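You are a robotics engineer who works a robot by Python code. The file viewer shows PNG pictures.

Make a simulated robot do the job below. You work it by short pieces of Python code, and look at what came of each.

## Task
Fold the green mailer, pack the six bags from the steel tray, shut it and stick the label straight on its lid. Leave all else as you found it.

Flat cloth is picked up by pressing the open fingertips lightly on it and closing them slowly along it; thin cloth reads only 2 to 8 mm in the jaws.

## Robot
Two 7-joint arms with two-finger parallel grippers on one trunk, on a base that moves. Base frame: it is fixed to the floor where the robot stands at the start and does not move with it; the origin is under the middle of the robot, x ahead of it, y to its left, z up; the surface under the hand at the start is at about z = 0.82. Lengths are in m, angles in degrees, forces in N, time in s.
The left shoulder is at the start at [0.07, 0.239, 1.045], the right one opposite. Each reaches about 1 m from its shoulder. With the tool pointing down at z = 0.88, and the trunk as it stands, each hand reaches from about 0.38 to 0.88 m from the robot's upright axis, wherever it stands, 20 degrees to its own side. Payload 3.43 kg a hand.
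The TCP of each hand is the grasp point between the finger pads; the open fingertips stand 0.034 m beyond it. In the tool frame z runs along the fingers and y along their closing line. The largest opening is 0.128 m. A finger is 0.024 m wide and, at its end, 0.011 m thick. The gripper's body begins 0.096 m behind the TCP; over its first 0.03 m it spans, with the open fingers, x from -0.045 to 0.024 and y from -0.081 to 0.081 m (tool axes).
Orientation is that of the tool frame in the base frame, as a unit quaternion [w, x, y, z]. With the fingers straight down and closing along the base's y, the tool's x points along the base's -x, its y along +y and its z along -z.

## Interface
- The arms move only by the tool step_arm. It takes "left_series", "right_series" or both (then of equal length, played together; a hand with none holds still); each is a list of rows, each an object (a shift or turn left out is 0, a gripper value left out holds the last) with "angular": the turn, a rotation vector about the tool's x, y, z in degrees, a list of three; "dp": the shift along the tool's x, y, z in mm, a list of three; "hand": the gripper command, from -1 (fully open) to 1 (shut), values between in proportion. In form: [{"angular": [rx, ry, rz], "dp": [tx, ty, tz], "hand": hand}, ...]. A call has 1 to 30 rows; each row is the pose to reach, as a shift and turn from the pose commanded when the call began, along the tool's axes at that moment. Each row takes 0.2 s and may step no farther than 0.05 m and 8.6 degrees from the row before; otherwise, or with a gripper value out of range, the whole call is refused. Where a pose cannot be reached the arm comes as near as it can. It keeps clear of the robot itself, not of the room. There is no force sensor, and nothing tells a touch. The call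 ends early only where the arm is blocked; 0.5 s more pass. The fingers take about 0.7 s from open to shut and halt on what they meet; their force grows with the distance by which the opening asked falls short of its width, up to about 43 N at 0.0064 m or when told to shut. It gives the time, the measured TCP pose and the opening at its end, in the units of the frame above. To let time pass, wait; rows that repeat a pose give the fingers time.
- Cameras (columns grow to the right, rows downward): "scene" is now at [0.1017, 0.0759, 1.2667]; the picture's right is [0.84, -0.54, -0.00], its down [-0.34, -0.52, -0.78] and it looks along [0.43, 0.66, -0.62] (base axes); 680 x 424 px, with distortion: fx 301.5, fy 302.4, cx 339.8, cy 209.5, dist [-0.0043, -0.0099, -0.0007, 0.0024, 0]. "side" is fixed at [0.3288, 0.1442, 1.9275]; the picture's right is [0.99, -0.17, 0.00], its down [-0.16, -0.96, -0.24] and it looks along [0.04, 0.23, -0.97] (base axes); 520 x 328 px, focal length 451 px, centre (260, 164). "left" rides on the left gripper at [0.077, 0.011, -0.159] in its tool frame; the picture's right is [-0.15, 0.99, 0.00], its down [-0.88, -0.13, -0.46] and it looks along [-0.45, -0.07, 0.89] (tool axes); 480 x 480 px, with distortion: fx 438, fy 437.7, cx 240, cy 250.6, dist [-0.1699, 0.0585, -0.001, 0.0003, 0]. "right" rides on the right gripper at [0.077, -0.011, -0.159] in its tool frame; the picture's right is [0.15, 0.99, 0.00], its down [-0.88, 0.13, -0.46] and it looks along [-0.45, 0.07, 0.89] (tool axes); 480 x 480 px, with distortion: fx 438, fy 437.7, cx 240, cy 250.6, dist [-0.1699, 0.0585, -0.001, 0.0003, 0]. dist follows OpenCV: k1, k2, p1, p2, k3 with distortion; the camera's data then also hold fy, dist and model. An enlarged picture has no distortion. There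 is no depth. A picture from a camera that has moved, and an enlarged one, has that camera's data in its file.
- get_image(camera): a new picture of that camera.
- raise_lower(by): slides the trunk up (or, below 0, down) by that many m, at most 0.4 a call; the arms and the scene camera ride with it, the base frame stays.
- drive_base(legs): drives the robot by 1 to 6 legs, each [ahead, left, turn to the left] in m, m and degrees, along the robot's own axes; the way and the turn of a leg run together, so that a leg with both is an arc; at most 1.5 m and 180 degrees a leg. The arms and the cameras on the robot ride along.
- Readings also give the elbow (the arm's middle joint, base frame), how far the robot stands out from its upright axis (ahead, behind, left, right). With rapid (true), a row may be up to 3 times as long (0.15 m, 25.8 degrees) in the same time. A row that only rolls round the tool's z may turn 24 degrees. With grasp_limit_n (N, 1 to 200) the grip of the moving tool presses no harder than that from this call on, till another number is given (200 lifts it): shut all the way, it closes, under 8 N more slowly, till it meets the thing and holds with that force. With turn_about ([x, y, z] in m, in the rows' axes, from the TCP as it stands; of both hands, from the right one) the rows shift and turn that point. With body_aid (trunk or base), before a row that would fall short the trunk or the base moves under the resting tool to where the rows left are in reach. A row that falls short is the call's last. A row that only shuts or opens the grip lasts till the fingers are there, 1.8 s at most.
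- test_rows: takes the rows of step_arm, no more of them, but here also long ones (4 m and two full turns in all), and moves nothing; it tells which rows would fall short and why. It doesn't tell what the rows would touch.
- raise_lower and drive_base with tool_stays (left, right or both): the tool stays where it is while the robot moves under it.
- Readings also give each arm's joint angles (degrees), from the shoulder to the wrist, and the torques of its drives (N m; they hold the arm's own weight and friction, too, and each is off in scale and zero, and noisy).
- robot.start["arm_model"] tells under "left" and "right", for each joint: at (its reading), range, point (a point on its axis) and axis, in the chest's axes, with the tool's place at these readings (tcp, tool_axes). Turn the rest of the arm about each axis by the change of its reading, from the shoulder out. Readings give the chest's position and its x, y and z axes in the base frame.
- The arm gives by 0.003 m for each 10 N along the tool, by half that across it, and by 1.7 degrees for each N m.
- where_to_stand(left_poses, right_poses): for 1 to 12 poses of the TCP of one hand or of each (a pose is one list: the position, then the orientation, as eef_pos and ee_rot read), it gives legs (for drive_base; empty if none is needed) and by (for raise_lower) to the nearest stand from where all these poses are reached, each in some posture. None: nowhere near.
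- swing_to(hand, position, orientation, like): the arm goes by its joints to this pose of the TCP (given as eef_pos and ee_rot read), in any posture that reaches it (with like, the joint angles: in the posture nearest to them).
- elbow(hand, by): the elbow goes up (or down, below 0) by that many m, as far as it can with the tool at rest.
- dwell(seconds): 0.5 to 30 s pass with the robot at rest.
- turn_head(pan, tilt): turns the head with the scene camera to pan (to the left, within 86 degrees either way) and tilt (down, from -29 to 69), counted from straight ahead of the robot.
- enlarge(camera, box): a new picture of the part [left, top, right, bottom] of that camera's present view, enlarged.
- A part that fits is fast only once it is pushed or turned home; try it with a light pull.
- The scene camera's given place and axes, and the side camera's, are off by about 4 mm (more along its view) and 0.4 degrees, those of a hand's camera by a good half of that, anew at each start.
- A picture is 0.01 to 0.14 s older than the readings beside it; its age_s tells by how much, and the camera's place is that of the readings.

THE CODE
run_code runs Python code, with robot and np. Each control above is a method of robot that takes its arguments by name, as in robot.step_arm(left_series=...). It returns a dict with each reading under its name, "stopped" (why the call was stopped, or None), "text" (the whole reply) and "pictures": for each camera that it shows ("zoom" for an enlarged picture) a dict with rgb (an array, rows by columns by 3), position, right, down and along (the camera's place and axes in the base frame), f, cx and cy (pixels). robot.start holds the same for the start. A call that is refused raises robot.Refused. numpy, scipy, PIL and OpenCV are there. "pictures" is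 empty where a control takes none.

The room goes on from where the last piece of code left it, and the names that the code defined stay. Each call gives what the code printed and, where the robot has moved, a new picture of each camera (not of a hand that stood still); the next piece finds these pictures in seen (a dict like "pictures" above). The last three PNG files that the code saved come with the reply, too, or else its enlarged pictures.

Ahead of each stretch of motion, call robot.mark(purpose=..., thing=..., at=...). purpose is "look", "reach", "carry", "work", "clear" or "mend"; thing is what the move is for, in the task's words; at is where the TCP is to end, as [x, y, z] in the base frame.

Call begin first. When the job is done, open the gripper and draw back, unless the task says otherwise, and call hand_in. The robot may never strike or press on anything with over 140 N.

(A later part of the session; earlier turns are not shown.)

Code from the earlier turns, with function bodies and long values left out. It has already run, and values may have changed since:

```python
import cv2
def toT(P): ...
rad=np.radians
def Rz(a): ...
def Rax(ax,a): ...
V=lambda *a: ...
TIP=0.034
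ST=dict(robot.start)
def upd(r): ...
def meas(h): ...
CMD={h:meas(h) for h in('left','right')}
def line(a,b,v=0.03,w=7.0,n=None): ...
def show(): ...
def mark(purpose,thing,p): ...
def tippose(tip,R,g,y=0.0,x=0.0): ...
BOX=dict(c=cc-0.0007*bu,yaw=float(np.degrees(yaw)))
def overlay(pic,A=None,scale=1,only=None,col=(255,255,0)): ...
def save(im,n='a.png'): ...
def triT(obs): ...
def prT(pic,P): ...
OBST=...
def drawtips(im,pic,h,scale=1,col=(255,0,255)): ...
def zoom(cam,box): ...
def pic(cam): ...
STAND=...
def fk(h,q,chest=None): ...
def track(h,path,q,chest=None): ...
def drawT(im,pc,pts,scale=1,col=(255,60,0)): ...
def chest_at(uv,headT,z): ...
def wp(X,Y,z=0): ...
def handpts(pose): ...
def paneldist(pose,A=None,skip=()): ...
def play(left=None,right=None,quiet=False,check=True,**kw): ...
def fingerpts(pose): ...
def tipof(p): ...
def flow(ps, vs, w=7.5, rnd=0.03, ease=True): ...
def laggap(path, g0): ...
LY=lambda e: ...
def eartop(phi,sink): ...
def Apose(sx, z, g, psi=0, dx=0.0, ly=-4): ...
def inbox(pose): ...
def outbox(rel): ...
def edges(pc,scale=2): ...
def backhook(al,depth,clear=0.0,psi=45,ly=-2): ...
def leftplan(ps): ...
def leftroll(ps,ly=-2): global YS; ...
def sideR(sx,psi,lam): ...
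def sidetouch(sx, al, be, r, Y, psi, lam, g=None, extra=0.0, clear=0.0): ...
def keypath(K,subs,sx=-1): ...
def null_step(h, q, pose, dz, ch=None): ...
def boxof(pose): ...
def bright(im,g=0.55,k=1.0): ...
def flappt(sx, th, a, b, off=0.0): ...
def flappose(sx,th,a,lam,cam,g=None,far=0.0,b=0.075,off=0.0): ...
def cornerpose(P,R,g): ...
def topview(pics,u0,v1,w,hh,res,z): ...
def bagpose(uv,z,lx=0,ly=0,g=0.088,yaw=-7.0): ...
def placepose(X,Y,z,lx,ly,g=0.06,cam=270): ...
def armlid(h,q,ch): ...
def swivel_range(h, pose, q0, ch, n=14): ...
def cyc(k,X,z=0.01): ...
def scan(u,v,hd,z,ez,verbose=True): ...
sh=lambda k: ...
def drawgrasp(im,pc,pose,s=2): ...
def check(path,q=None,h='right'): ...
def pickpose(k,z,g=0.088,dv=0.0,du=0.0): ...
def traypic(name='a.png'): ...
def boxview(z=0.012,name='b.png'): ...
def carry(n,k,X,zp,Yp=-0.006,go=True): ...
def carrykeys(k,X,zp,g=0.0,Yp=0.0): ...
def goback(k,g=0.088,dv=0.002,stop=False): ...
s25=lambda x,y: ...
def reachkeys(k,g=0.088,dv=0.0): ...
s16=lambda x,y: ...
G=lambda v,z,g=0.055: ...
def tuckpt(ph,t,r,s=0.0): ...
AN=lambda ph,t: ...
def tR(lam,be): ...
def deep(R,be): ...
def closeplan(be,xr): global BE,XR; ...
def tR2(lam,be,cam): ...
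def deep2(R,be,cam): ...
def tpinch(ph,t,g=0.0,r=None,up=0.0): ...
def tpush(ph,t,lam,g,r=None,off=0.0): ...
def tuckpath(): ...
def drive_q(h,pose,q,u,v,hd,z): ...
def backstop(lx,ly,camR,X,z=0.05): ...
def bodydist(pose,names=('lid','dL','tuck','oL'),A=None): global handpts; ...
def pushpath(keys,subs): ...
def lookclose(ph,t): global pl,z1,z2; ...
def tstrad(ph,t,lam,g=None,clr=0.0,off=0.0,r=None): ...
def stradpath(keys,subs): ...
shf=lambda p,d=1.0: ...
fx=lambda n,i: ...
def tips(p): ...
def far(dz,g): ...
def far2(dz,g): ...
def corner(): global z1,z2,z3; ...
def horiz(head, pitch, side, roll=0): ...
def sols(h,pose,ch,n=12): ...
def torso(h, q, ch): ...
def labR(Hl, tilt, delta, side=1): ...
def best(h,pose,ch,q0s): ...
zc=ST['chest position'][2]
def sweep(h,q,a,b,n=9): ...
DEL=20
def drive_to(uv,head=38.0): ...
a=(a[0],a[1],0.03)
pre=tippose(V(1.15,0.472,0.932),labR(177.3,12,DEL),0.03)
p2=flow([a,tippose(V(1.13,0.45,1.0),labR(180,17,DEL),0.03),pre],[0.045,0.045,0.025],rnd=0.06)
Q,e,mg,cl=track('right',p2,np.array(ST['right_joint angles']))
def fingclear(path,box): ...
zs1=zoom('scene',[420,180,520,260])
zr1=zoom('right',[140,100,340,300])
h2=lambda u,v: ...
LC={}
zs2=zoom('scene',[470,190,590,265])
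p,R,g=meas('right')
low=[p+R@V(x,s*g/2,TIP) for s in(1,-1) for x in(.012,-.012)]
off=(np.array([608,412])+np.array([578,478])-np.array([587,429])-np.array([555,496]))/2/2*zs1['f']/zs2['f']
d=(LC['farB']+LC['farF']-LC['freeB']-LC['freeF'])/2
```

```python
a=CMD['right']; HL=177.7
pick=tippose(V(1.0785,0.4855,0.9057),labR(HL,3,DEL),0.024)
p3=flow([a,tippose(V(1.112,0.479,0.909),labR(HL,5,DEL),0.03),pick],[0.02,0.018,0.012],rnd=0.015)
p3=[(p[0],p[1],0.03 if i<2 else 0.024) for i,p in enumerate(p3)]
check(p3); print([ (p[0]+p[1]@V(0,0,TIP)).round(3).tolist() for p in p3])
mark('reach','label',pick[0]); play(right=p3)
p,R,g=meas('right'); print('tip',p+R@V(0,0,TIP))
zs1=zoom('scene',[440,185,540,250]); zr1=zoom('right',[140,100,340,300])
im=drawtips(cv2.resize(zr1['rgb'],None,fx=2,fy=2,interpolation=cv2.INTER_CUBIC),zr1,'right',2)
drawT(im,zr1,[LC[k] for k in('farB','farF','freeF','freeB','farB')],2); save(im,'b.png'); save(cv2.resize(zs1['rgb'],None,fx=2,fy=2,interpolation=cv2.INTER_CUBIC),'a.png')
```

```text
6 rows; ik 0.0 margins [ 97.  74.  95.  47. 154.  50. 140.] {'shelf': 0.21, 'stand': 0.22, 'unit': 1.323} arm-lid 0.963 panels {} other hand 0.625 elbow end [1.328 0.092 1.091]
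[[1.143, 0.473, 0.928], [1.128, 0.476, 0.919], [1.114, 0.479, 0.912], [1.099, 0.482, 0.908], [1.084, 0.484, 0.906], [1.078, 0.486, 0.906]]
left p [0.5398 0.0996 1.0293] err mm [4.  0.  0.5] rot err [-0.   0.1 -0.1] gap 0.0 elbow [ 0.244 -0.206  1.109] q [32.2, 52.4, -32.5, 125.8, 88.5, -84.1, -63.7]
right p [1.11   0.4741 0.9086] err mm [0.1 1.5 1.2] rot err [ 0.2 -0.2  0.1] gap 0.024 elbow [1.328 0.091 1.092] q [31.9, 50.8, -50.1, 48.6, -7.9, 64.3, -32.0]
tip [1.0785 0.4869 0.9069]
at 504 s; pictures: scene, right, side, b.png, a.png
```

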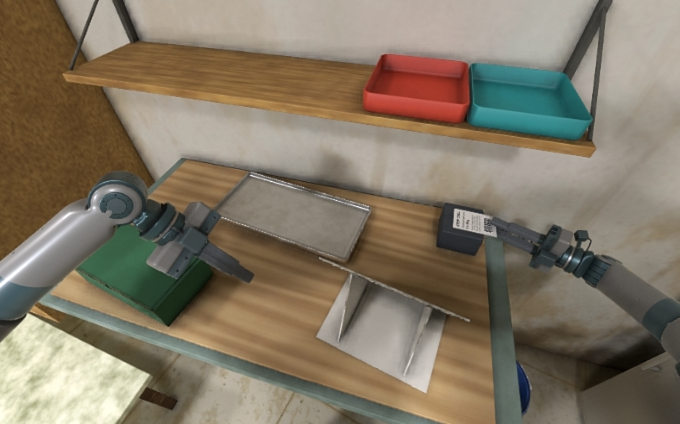

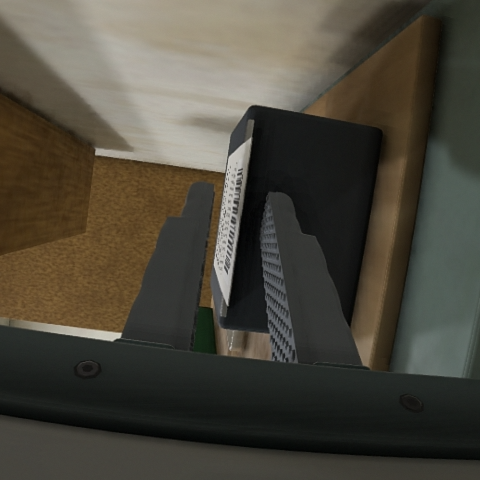

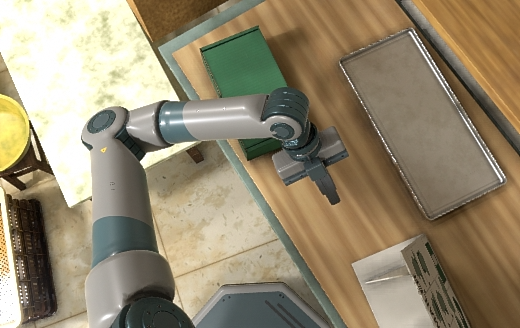

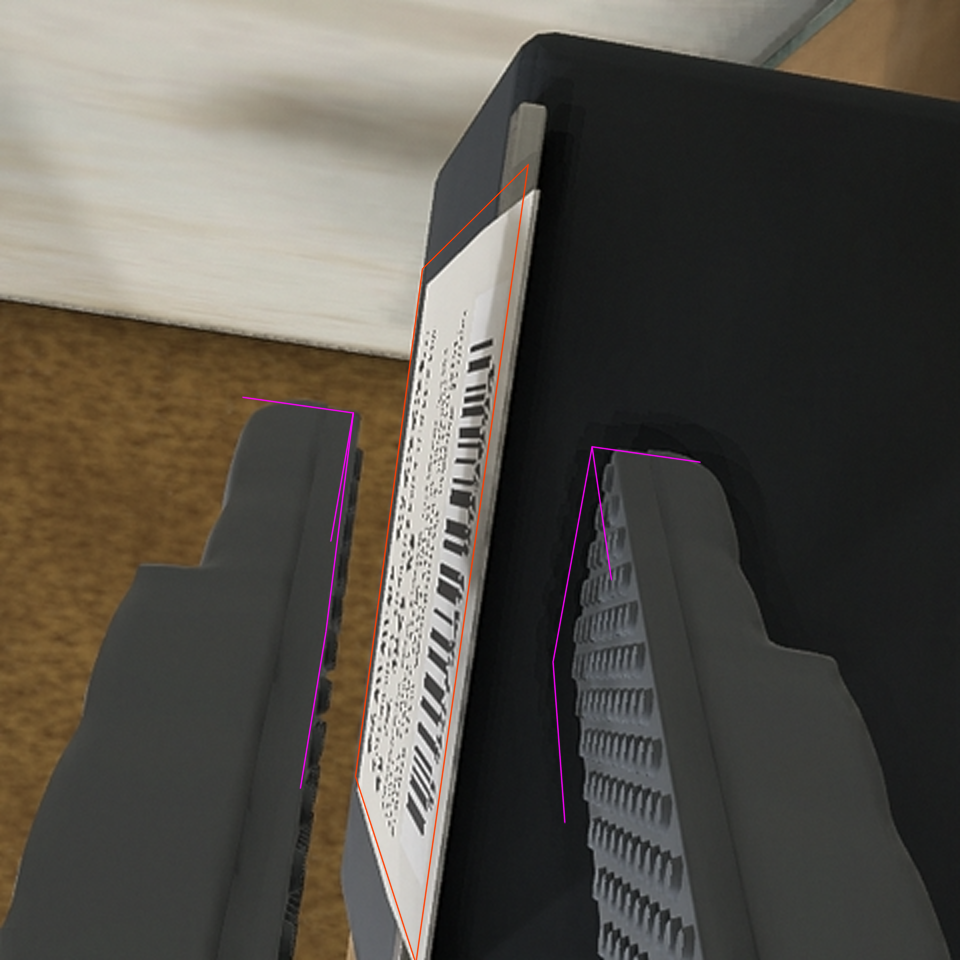

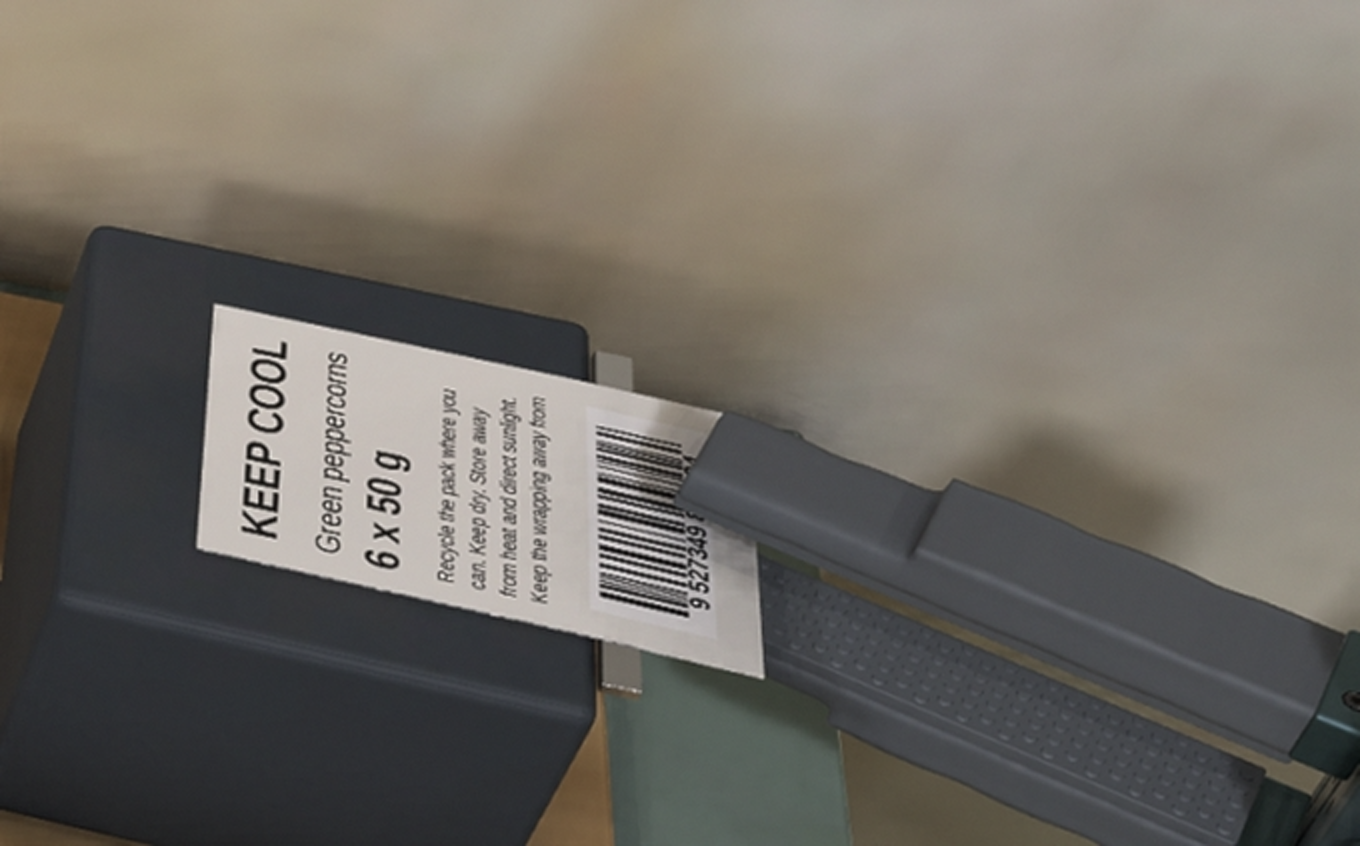

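```python
a=CMD['right']
play(right=[(a[0],a[1],0.0)],quiet=True); print(meas('right')[2])
G0=meas('right')
zs0=zoom('scene',[440,185,540,250]); zr0=zoom('right',[100,90,340,330])
tp=a[0]+a[1]@V(0,0,TIP)
pk=[tippose(tp+V(0,0,0.004),labR(HL,5,DEL),0.0),tippose(tp+V(-0.0002,0,0.010),labR(HL,8,DEL),0.0),tippose(tp+V(-0.001,0,0.017),labR(HL,11,DEL),0.0)]
mark('work','label (peel it off the dispenser)',pk[-1][0]); play(right=pk)
zs1=zoom('scene',[440,180,540,245]); zr1=zoom('right',[100,90,340,330])
save(cv2.resize(zs0['rgb'],None,fx=2,fy=2,interpolation=cv2.INTER_CUBIC),'a.png'); save(cv2.resize(zs1['rgb'],None,fx=2,fy=2,interpolation=cv2.INTER_CUBIC),'b.png'); save(np.hstack([zr0['rgb'],zr1['rgb']]),'c.png')
```

```text
0.0003
left p [0.5398 0.0998 1.0293] err mm [4.  0.3 0.5] rot err [-0.   0.1 -0. ] gap 0.0 elbow [ 0.244 -0.206  1.109] q [32.2, 52.4, -32.6, 125.8, 88.5, -84.1, -63.7]
right p [1.1098 0.4745 0.9296] err mm [1.4 1.9 0.8] rot err [-0.1  0.  -0.2] gap 0.0003 elbow [1.364 0.082 1.127] q [32.7, 57.4, -52.6, 60.8, -11.9, 53.5, -27.9]
at 506 s; pictures: scene, right, side, a.png, b.png, c.png
```

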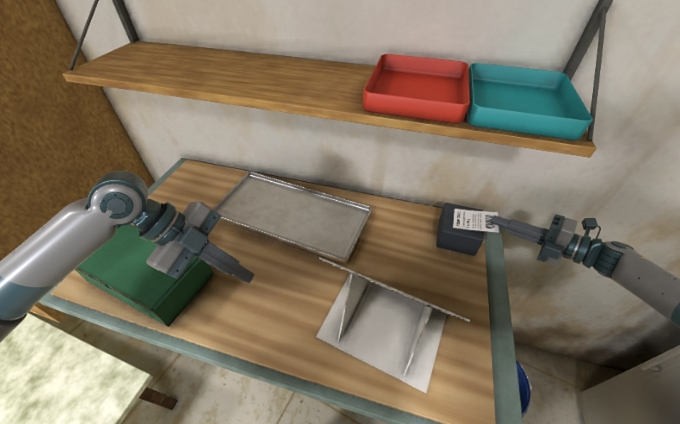

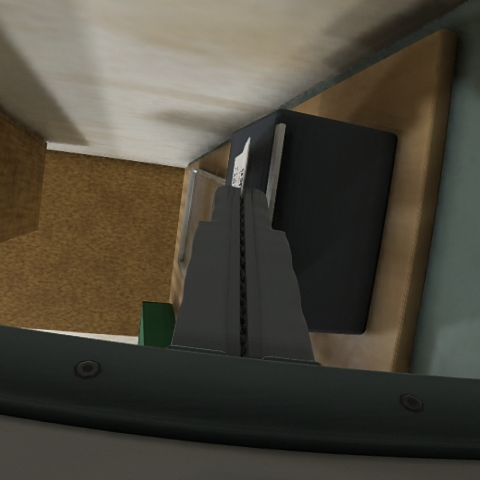

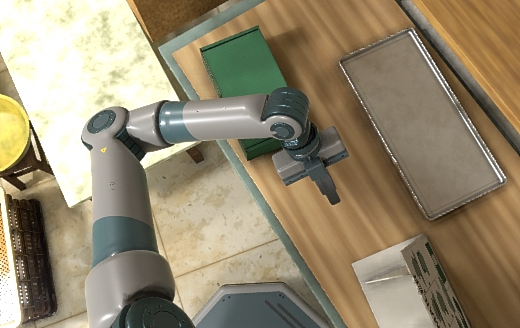

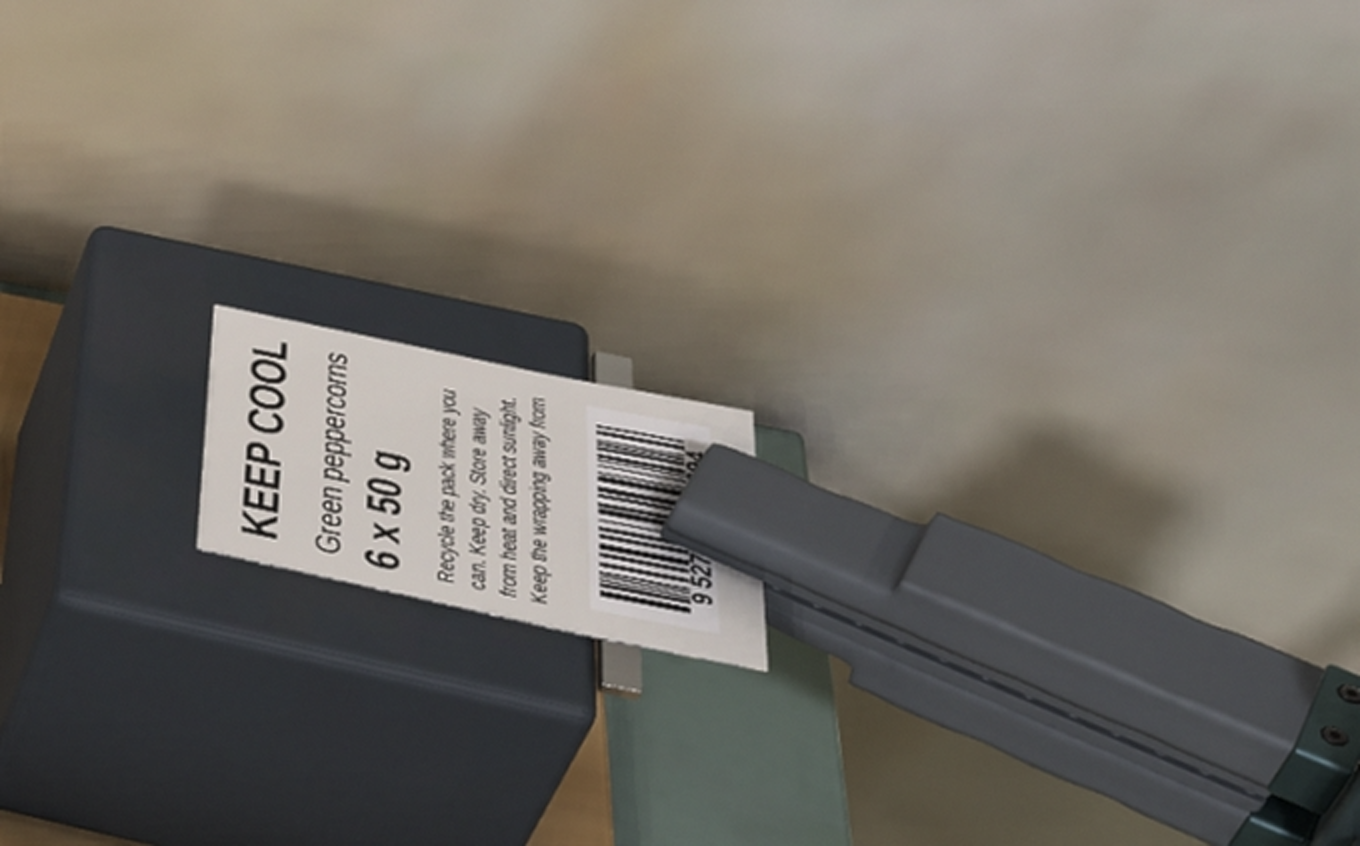

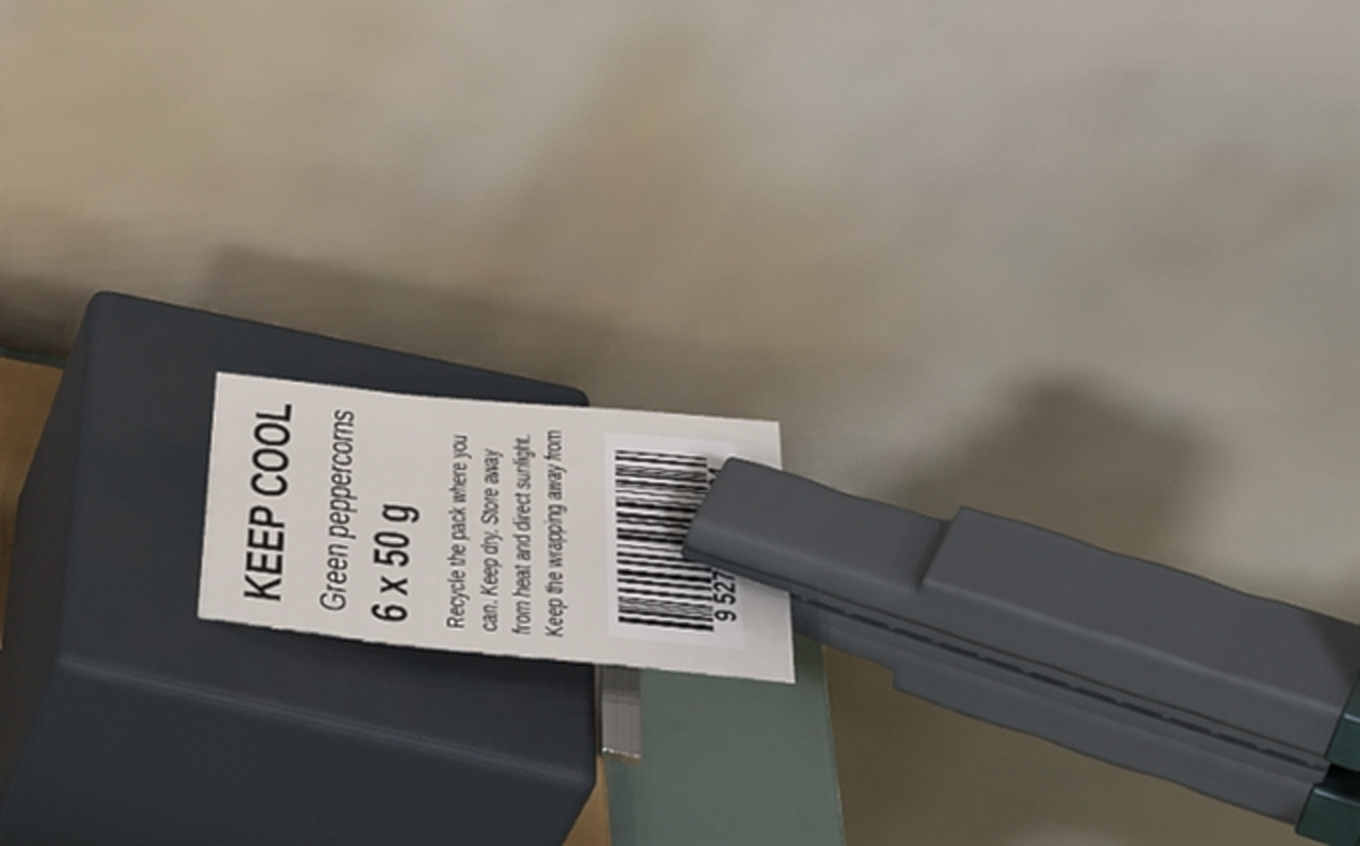

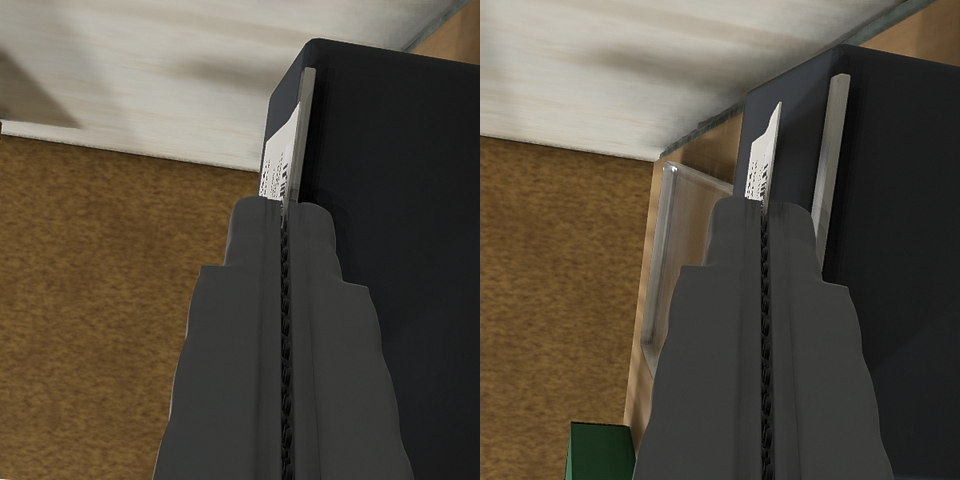

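```python
a=CMD['right']
pk=flow([a,tippose(tp+V(-0.005,0,0.035),labR(HL,15,DEL),0.0),tippose(tp+V(-0.012,-0.004,0.095),labR(HL,15,DEL),0.0)],[0.009,0.012,0.025],rnd=0.015)
check(pk); mark('carry','label',pk[-1][0]); play(right=pk)
zs1=zoom('scene',[430,155,540,255]); zr1=zoom('right',[100,90,340,330])
save(cv2.resize(zs1['rgb'],None,fx=2,fy=2,interpolation=cv2.INTER_CUBIC),'b.png'); save(zr1['rgb'],'c.png')
```

```text
7 rows; ik 0.0 margins [ 99.  81.  91.  61. 148.  63. 145.] {'shelf': 0.107, 'stand': 0.244, 'unit': 1.296} arm-lid 0.992 panels {} other hand 0.607 elbow end [1.402 0.076 1.182]
left p [0.5399 0.0997 1.0293] err mm [4.1 0.1 0.5] rot err [-0.   0.1 -0. ] gap 0.0 elbow [ 0.244 -0.206  1.109] q [32.2, 52.4, -32.6, 125.8, 88.5, -84.1, -63.7]
right p [1.0984 0.4713 1.0096] err mm [1.5 2.7 0.6] rot err [ 0.2  0.2 -0. ] gap 0.0003 elbow [1.4   0.074 1.182] q [37.5, 66.3, -55.2, 76.8, -16.4, 43.3, -17.7]
at 508 s; pictures: scene, right, side, b.png, c.png
```

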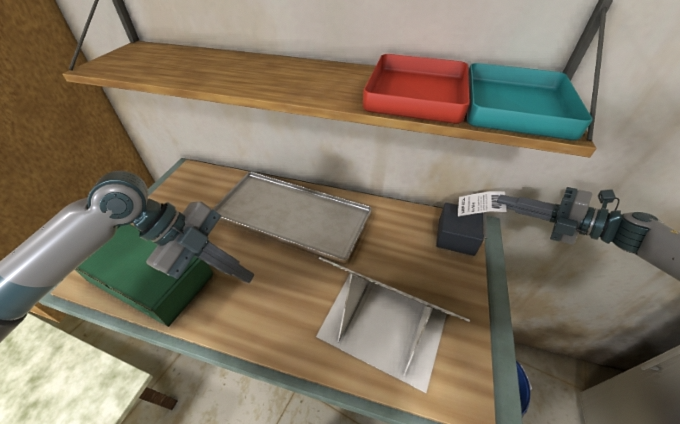

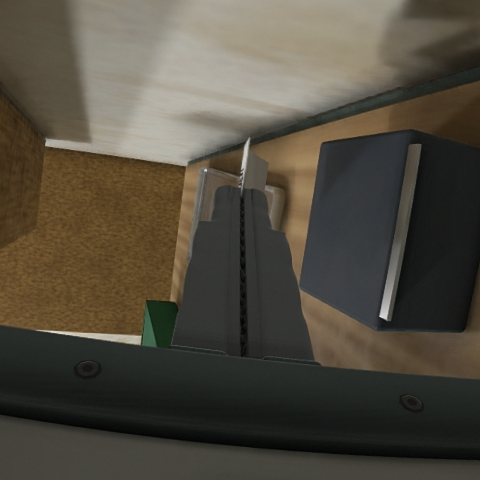

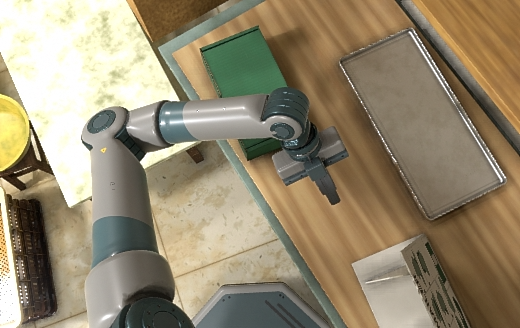

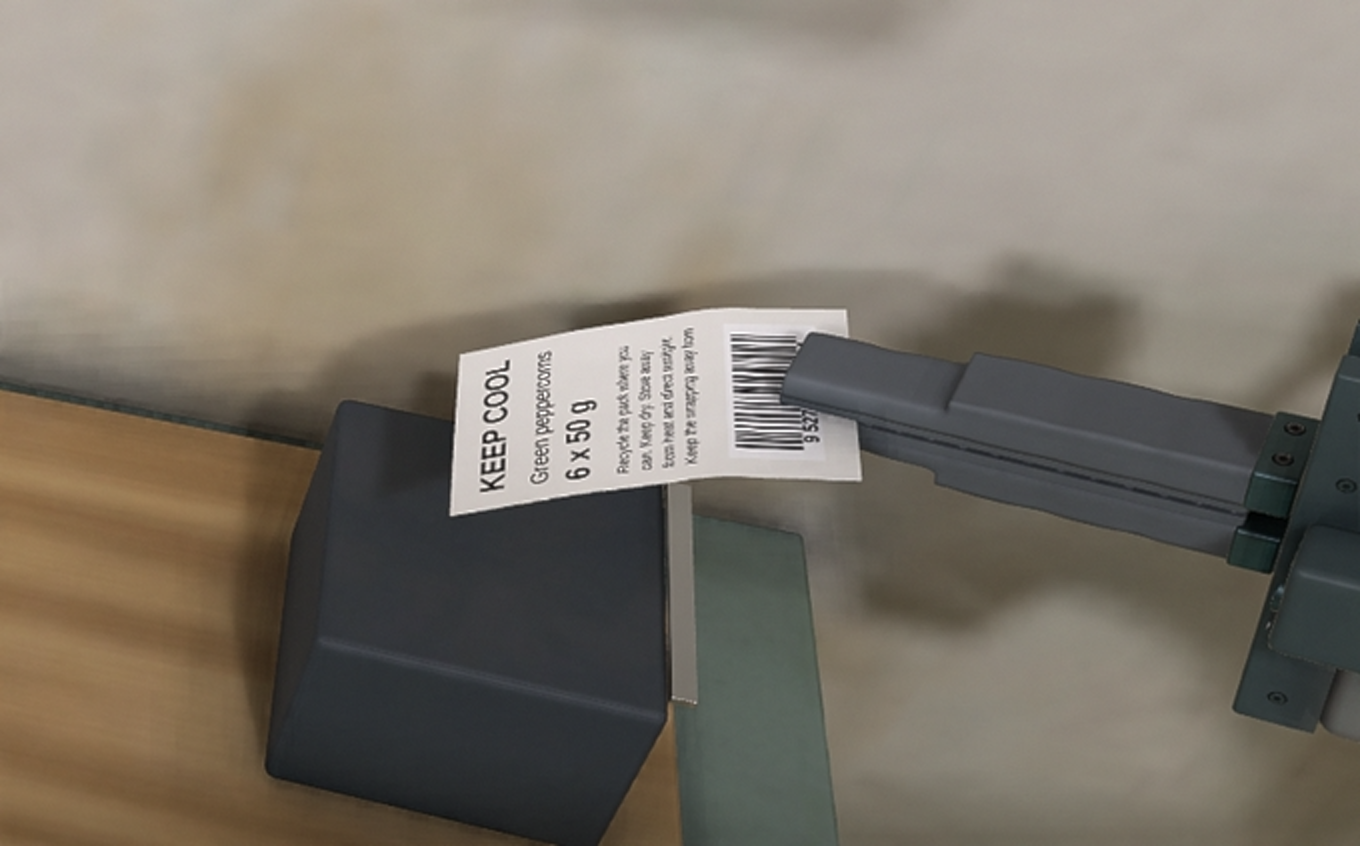

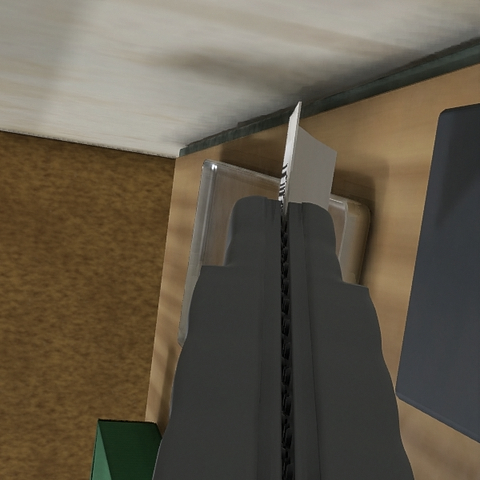

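```python
p,R,g=meas('right'); offs=V(10.37,-8.25)*zs1['f']/1599.1
Lf=Rax(R[:,1],0)  # dummy
def labframe(pose):
    # axes: a = along the label toward its far end, n = its up side
    R=pose[1]; n=R[:,1]*np.sign(R[2,1]); a=Rax(n,DEL)@R[:,2]; return pose[0]+R@V(0,0,TIP),np.c_[a,np.cross(n,a),n]
o,F=labframe(meas('right')); print(F.round(3))
for n,a_,b_ in[('farB',(460,354),(336,152)),('heldB',(848,310),(300,101))]:
    X,e=triT([(zs1,np.array(h2(*a_))+offs),(zr1,V(*b_)+V(1.5,-2))]); print(n,((X-o)@F).round(4),e)
o0,F0=labframe(G0); print({k:((v-o0)@F0).round(4) for k,v in LC.items()})
LS=0.0376
def labelpts(pose,d1,d2,x0=-0.0175,y0=0.002,yaw=0):
    o,F=labframe(pose); F=F@Rz(yaw); P=[V(x0,y0,0)]; t=0
    for d in(0,d1,d2): t+=d; P.append(P[-1]+LS*V(np.cos(rad(t)),0,-np.sin(rad(t))))
    return np.array([[o+F@(q+V(0,s*0.0377,0)) for q in P] for s in(1,-1)])
def drawlabel(im,pc,Lp,scale=2,off=(0,0),col=(255,60,0)):
    for q in[Lp[0],Lp[1]]+[Lp[:,i] for i in range(4)]:
        uv=(prT(pc,q)-off+0.5)*scale-0.5; cv2.polylines(im,[np.round(uv*16).astype(np.int32)],False,col,1,cv2.LINE_AA,4)
    return im
up2=lambda z:cv2.resize(z['rgb'],None,fx=2,fy=2,interpolation=cv2.INTER_CUBIC)
Lp=labelpts(meas('right'),15,3)
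save(drawlabel(up2(zs1),zs1,Lp,off=offs),'a.png'); save(drawlabel(up2(zr1),zr1,Lp,off=V(1.5,-2)),'b.png')
```

```text
[[-0.966 -0.04  -0.256]
 [ 0.04  -0.999  0.006]
 [-0.256 -0.004  0.967]]
farB [ 0.0932 -0.0331 -0.0204] [0.0012 0.0012]
heldB [-0.0172 -0.0328  0.0005] [0.0009 0.0009]
{'farB': array([ 0.0968, -0.0336,  0.004 ]), 'farF': array([0.0969, 0.0419, 0.0039]), 'freeB': array([-0.016 , -0.0333, -0.0023]), 'freeF': array([-0.0158,  0.042 , -0.0021]), 'barB': array([ 0.0077, -0.0451, -0.0011]), 'barF': array([ 0.0084,  0.0537, -0.0007])}
at 508 s; pictures: a.png, b.png
```

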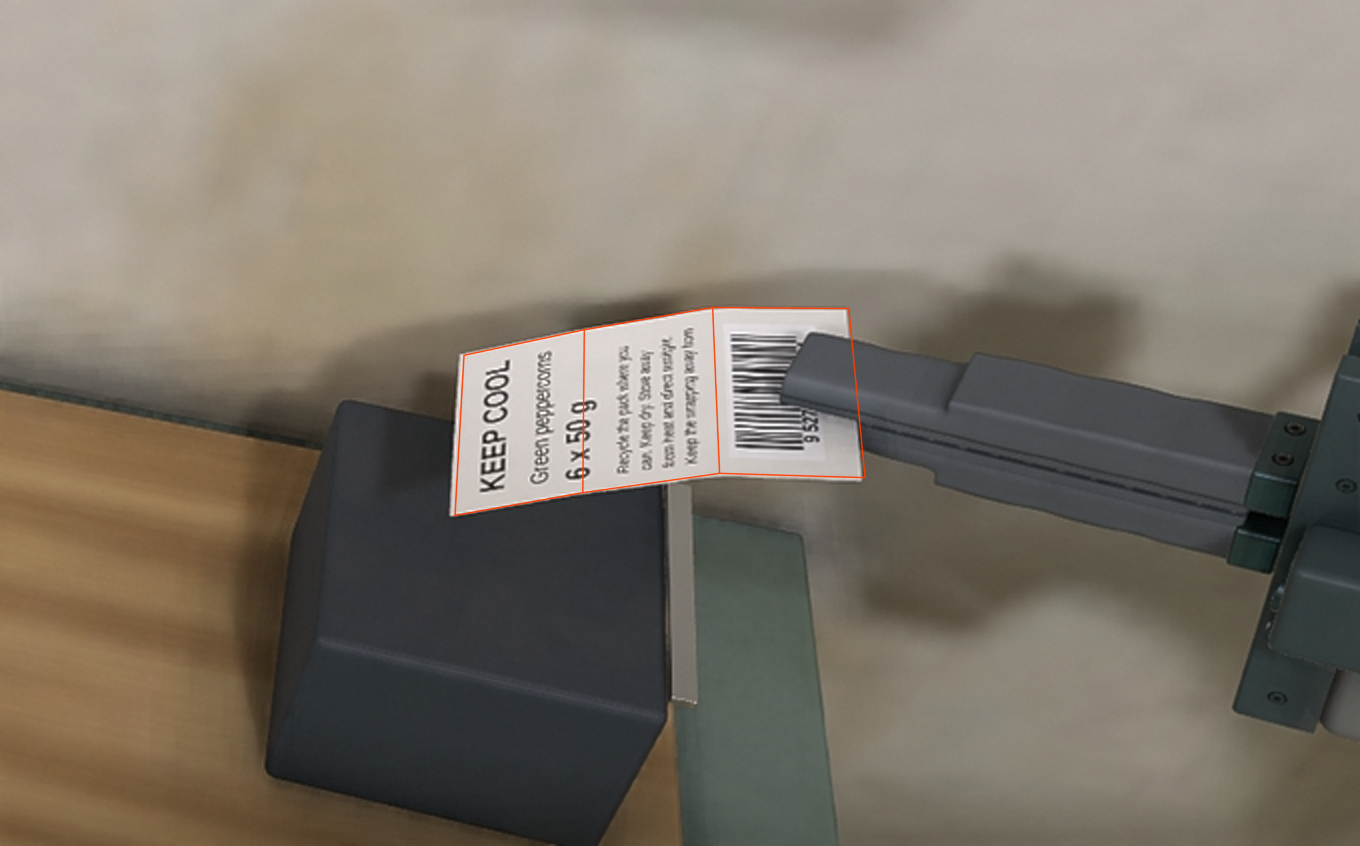

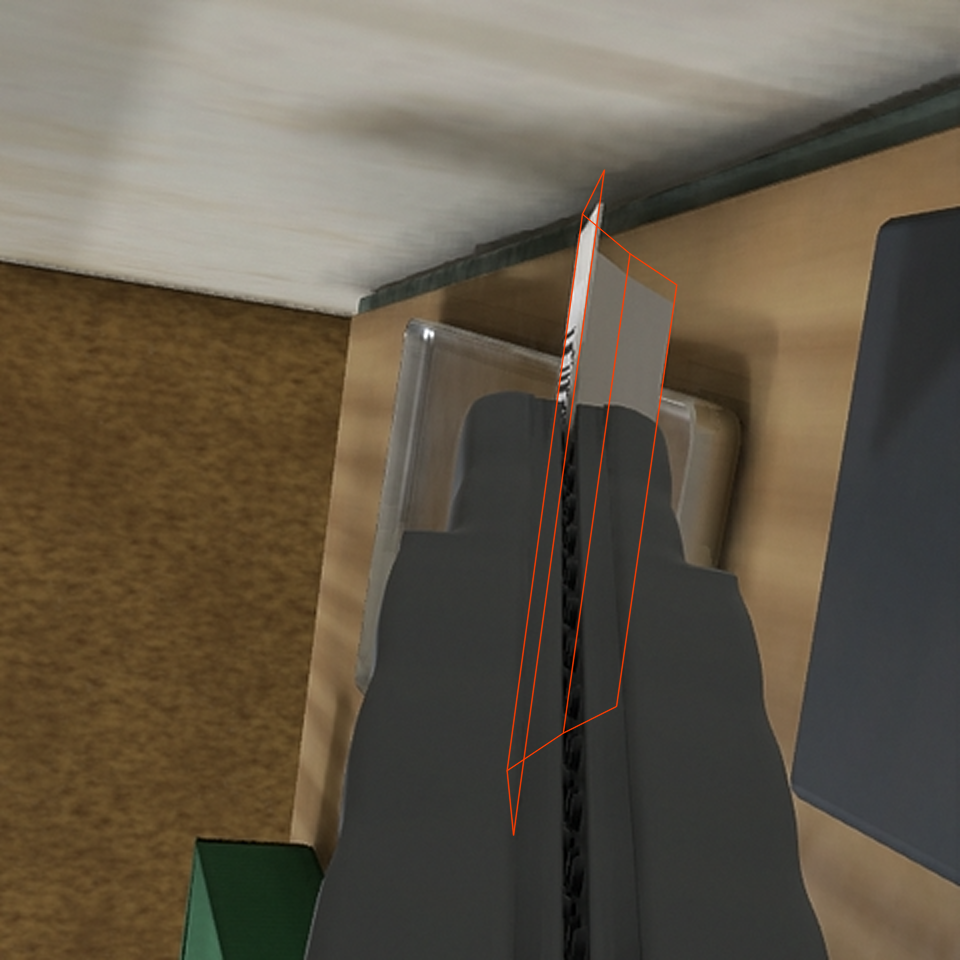

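```python
LX=0.019; LZ=0.0825; HP=BOX['yaw']+90
def held(Yfar,zfar,tau,d1,d2,X=LX,yaw=0,g=0.0):
    # pose that puts the middle of the label's far edge at W(X,Yfar,zfar)
    p=tippose(V(0,0,0),labR(HP+yaw,tau,DEL),g); P=labelpts(p,d1,d2,-0.017,0.0045)[:,3].mean(0)
    return (p[0]+wp(X,Yfar,zfar)-P,p[1],g)
bnow=toT(ST['chest position'])[:2]; print(bnow,toT(chest_at(V(.8562,-.2945),15.4,zc)[0]))
a=CMD['right']; q0=np.array(ST['right_joint angles'])
for BS in(V(0.455,-0.325),V(0.455,-0.30)):
  for tv,Hl,tl in((0.35,203,22),(0.36,212,22),(0.34,215,25)):
    tr=tippose(V(0.77,tv,1.0),labR(Hl,tl,DEL),0.0)
    p4=flow([a,tr],[0.045,0.045]); Q,e,mg,cl=track('right',p4,q0)
    sw=sweep('right',Q[-1],bnow,BS)
    ch=chest_at(BS,15,zc); tr2=(tr[0]+V(*(BS-bnow),0),tr[1],0.0)
    prep=held(-0.0535,LZ+0.015,15,15,2); fin=held(-0.0535,LZ,20,-9,-11)
    p5=flow([tr2,prep],[0.04,0.03])+line(prep,fin,n=4); Q2,e2,mg2,cl2=track('right',p5,Q[-1],ch)
    ls=min(np.linalg.norm(STAND[:,None]-labelpts(p,15,2).reshape(1,-1,3),axis=2).min() for p in p4)
    print(BS,tv,Hl,'| carry',{k:cl[k] for k in('stand','shelf')},'label-stand',round(ls,3),'| drive',{k:sw[k] for k in('stand','shelf','wall')},'| place',len(p5),round(e2,3),mg2.round(),{k:cl2[k] for k in('stand','shelf')},Q2[-1].round(),fk('right',Q2[-1],ch)[0][3].round(3))
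print(tipof(prep),tipof(fin),paneldist(fin)['lid'],paneldist(fin)['B'],handpts(fin)[0][:,2].min())
```

```text
[ 0.8546 -0.2838] [ 0.8535 -0.2921  1.329 ]
[ 0.455 -0.325] 0.35 203 | carry {'stand': 0.122, 'shelf': 0.07} label-stand 0.064 | drive {'stand': 0.035, 'shelf': 0.066, 'wall': 0.148} | place 13 0.0 [108.  35.  63.  50. 122.  28. 149.] {'stand': 0.014, 'shelf': 0.073} [ 61.  12. -84.  53. -41.  86. -23.] [0.624 0.181 1.127]
[ 0.455 -0.325] 0.36 212 | carry {'stand': 0.133, 'shelf': 0.061} label-stand 0.064 | drive {'stand': 0.03, 'shelf': 0.057, 'wall': 0.11} | place 12 0.0 [109.  35.  64.  51. 121.  28. 149.] {'stand': 0.014, 'shelf': 0.072} [ 61.  12. -83.  53. -43.  86. -23.] [0.624 0.179 1.124]
[ 0.455 -0.325] 0.34 215 | carry {'stand': 0.12, 'shelf': 0.053} label-stand 0.046 | drive {'stand': 0.039, 'shelf': 0.049, 'wall': 0.123} | place 12 0.0 [109.  35.  65.  51. 121.  28. 149.] {'stand': 0.014, 'shelf': 0.066} [ 60.  12. -82.  53. -43.  87. -23.] [0.624 0.179 1.124]
[ 0.455 -0.3  ] 0.35 203 | carry {'stand': 0.122, 'shelf': 0.07} label-stand 0.064 | drive {'stand': 0.049, 'shelf': 0.066, 'wall': 0.148} | place 13 0.0 [109.  37.  63.  49. 122.  33. 151.] {'stand': 0.015, 'shelf': 0.072} [ 60.  14. -84.  61. -42.  82. -21.] [0.643 0.205 1.121]
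[ 0.455 -0.3  ] 0.36 212 | carry {'stand': 0.133, 'shelf': 0.061} label-stand 0.064 | drive {'stand': 0.042, 'shelf': 0.057, 'wall': 0.11} | place 12 0.0 [110.  37.  64.  59. 121.  32. 152.] {'stand': 0.013, 'shelf': 0.069} [ 59.  14. -83.  61. -43.  82. -20.] [0.643 0.203 1.118]
[ 0.455 -0.3  ] 0.34 215 | carry {'stand': 0.12, 'shelf': 0.053} label-stand 0.046 | drive {'stand': 0.05, 'shelf': 0.049, 'wall': 0.123} | place 12 0.0 [110.  37.  64.  57. 120.  32. 152.] {'stand': 0.014, 'shelf': 0.062} [ 59.  14. -83.  61. -43.  82. -20.] [0.643 0.202 1.118]
[0.0145 0.0308 0.1416] [0.0145 0.0404 0.0967] 0.003982765240537867 0.010848875325549994 0.8976561810550437
at 508 s; pictures: none, as the robot has not moved
```

```python
BS=V(0.455,-0.315)
for when in('now','travel'):
 for dz in(0.04,0.06):
  for tv,Hl,tl in((0.35,203,22),(0.36,212,20)):
    tr=tippose(V(0.77,tv,1.0),labR(Hl,tl,DEL),0.0)
    q=null_step('right',q0,a,dz+1e-4) if when=='now' else q0
    p4=flow([a,tr],[0.045,0.045]); Q,e,mg,cl=track('right',p4,q)
    q=null_step('right',Q[-1],tr,dz+1e-4) if when=='travel' else Q[-1]
    sw=sweep('right',q,bnow,BS)
    ch=chest_at(BS,15,zc); tr2=(tr[0]+V(*(BS-bnow),0),tr[1],0.0)
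    p5=flow([tr2,prep],[0.04,0.03])+line(prep,fin,n=4); Q2,e2,mg2,cl2=track('right',p5,q,ch)
    print(when,dz,tv,Hl,'| carry',{k:cl[k] for k in('stand','shelf')},q.round(),'| drive',{k:sw[k] for k in('stand','shelf')},'| place',round(e2,3),int(mg2.min()),{k:cl2[k] for k in('stand','shelf')},Q2[-1].round(),fk('right',Q2[-1],ch)[0][3].round(3))
```

```text
now 0.04 0.35 203 | carry {'stand': 0.122, 'shelf': 0.057} [ 67.  50. -92.  96. -28.  26.  -7.] | drive {'stand': 0.076, 'shelf': 0.054} | place 0.0 33 {'stand': 0.044, 'shelf': 0.072} [ 66.  13. -96.  56. -31.  81. -27.] [0.629 0.203 1.151]
now 0.04 0.36 212 | carry {'stand': 0.131, 'shelf': 0.052} [ 65.  46. -87.  84. -26.  43. -12.] | drive {'stand': 0.065, 'shelf': 0.048} | place 0.0 33 {'stand': 0.041, 'shelf': 0.065} [ 65.  13. -94.  56. -32.  81. -26.] [0.63  0.202 1.148]
now 0.06 0.35 203 | carry {'stand': 0.122, 'shelf': 0.05} [ 71.  50. -98.  96. -20.  25. -13.] | drive {'stand': 0.089, 'shelf': 0.047} | place 0.0 35 {'stand': 0.059, 'shelf': 0.062} [  68.   12. -102.   56.  -26.   79.  -30.] [0.625 0.209 1.165]
now 0.06 0.36 212 | carry {'stand': 0.131, 'shelf': 0.044} [ 69.  46. -94.  84. -19.  42. -16.] | drive {'stand': 0.08, 'shelf': 0.038} | place 0.0 34 {'stand': 0.055, 'shelf': 0.057} [  67.   12. -100.   56.  -27.   79.  -29.] [0.626 0.208 1.162]
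travel 0.04 0.35 203 | carry {'stand': 0.122, 'shelf': 0.07} [ 67.  50. -92.  96. -28.  26.  -6.] | drive {'stand': 0.075, 'shelf': 0.054} | place 0.0 33 {'stand': 0.042, 'shelf': 0.072} [ 65.  13. -95.  56. -32.  81. -27.] [0.629 0.203 1.15 ]
travel 0.04 0.36 212 | carry {'stand': 0.131, 'shelf': 0.068} [ 66.  46. -88.  84. -25.  43. -12.] | drive {'stand': 0.068, 'shelf': 0.046} | place 0.0 33 {'stand': 0.043, 'shelf': 0.064} [ 65.  13. -95.  56. -32.  81. -27.] [0.629 0.203 1.15 ]
travel 0.06 0.35 203 | carry {'stand': 0.122, 'shelf': 0.07} [ 70.  50. -97.  96. -21.  25. -12.] | drive {'stand': 0.089, 'shelf': 0.048} | place 0.0 35 {'stand': 0.057, 'shelf': 0.064} [  68.   12. -101.   56.  -26.   79.  -29.] [0.626 0.208 1.163]
travel 0.06 0.36 212 | carry {'stand': 0.131, 'shelf': 0.068} [ 70.  46. -95.  84. -18.  41. -17.] | drive {'stand': 0.083, 'shelf': 0.036} | place 0.0 35 {'stand': 0.058, 'shelf': 0.056} [  68.   12. -101.   56.  -26.   79.  -30.] [0.625 0.209 1.164]
at 508 s; pictures: none, as the robot has not moved
```

```python
tr=tippose(V(0.77,0.35,1.0),labR(203,22,DEL),0.0)
p4=flow([a,tr],[0.045,0.045])
mark('carry','label',prep[0]); play(right=p4,quiet=True)
r=upd(robot.elbow(hand='right',by=0.055)); print(r['stopped']); show()
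q=np.array(ST['right_joint angles']); print(sweep('right',q,bnow,BS),sweep('left',np.array(ST['left_joint angles']),bnow,BS))
```

```text
None
left p [0.5384 0.0996 1.0277] err mm [ 2.6  0.1 -1.1] rot err [-0.   0.1 -0. ] gap 0.0 elbow [ 0.245 -0.21   1.113] q [32.0, 52.4, -32.6, 125.8, 88.3, -84.0, -63.8]
right p [0.8005 0.35   1.0149] err mm [-1.3 -0.8  2.9] rot err [ 0.4  0.1 -0. ] gap 0.0003 elbow [1.295 0.193 1.234] q [72.3, 50.5, -100.1, 96.4, -16.3, 24.5, -16.6]
{'unit': 0.599, 'shelf': 0.044, 'wall': 0.149, 'bench': 0.645, 'disp': 0.077, 'stand': 0.091} {'unit': 0.16, 'shelf': 0.177, 'wall': 0.433, 'bench': 0.497, 'disp': 0.454, 'stand': 0.131}
at 512 s; pictures: scene, right, side
```

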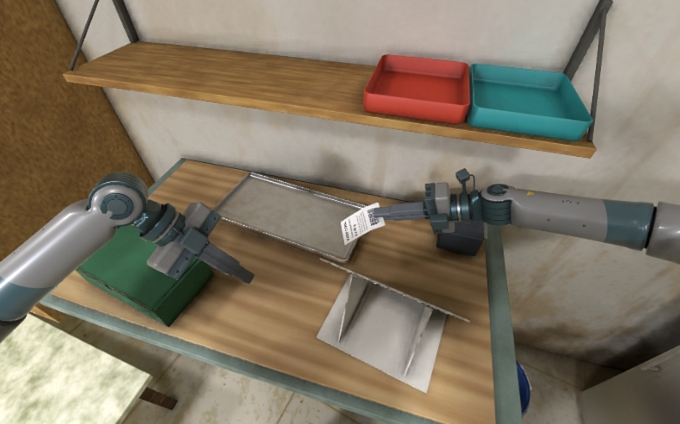

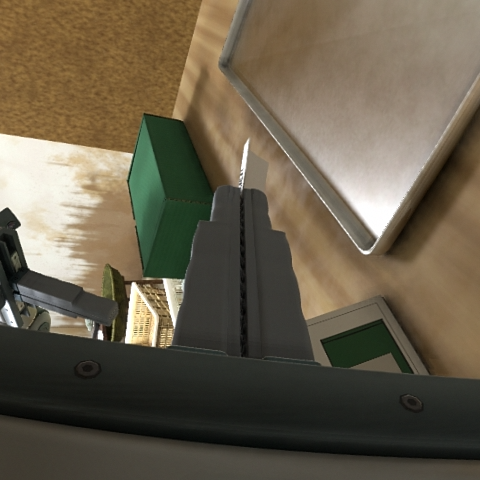

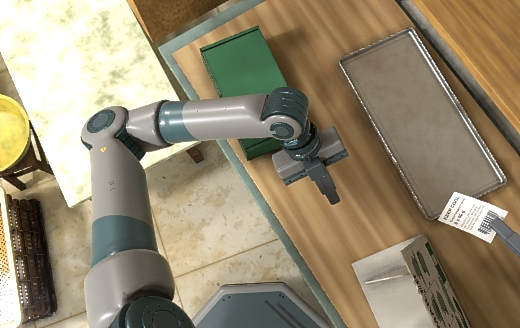

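```python
mark('carry','label',prep[0]); r=drive_to(V(0.466,-0.325)); print(toT(ST['chest position']))
CMD['right']=(CMD['right'][0],CMD['right'][1],0.0)
z2=zoom('side',[190,15,330,170]); z1=zoom('scene',[200,215,390,365])
save(overlay(z2,scale=2,only=['lid','F','oL','oR']),'a.png'); save(overlay(z1,scale=2,only=['lid','F','oL','oR']),'b.png')
```

```text
[0.07280069016289636, 0.38485031026003214, -0.3999999999999986]
None []
left p [0.1458 0.0722 1.0293] err mm [0. 0. 0.] rot err [0. 0. 0.] gap 0.0 elbow [-0.155 -0.234  1.109] q [32.0, 52.4, -32.6, 125.8, 88.3, -84.0, -63.8]
right p [0.4128 0.3196 1.0143] err mm [0. 0. 0.] rot err [0. 0. 0.] gap 0.0003 elbow [0.897 0.159 1.234] q [72.3, 50.5, -100.2, 96.5, -16.4, 24.5, -16.5]
[ 0.4581 -0.32  ] [0.0754, 0.1953, 37.8] [0.0798, 0.1975, 1.3283]
[ 0.4578 -0.3151  1.3283]
at 514 s; pictures: scene, right, left, side, a.png, b.png
```

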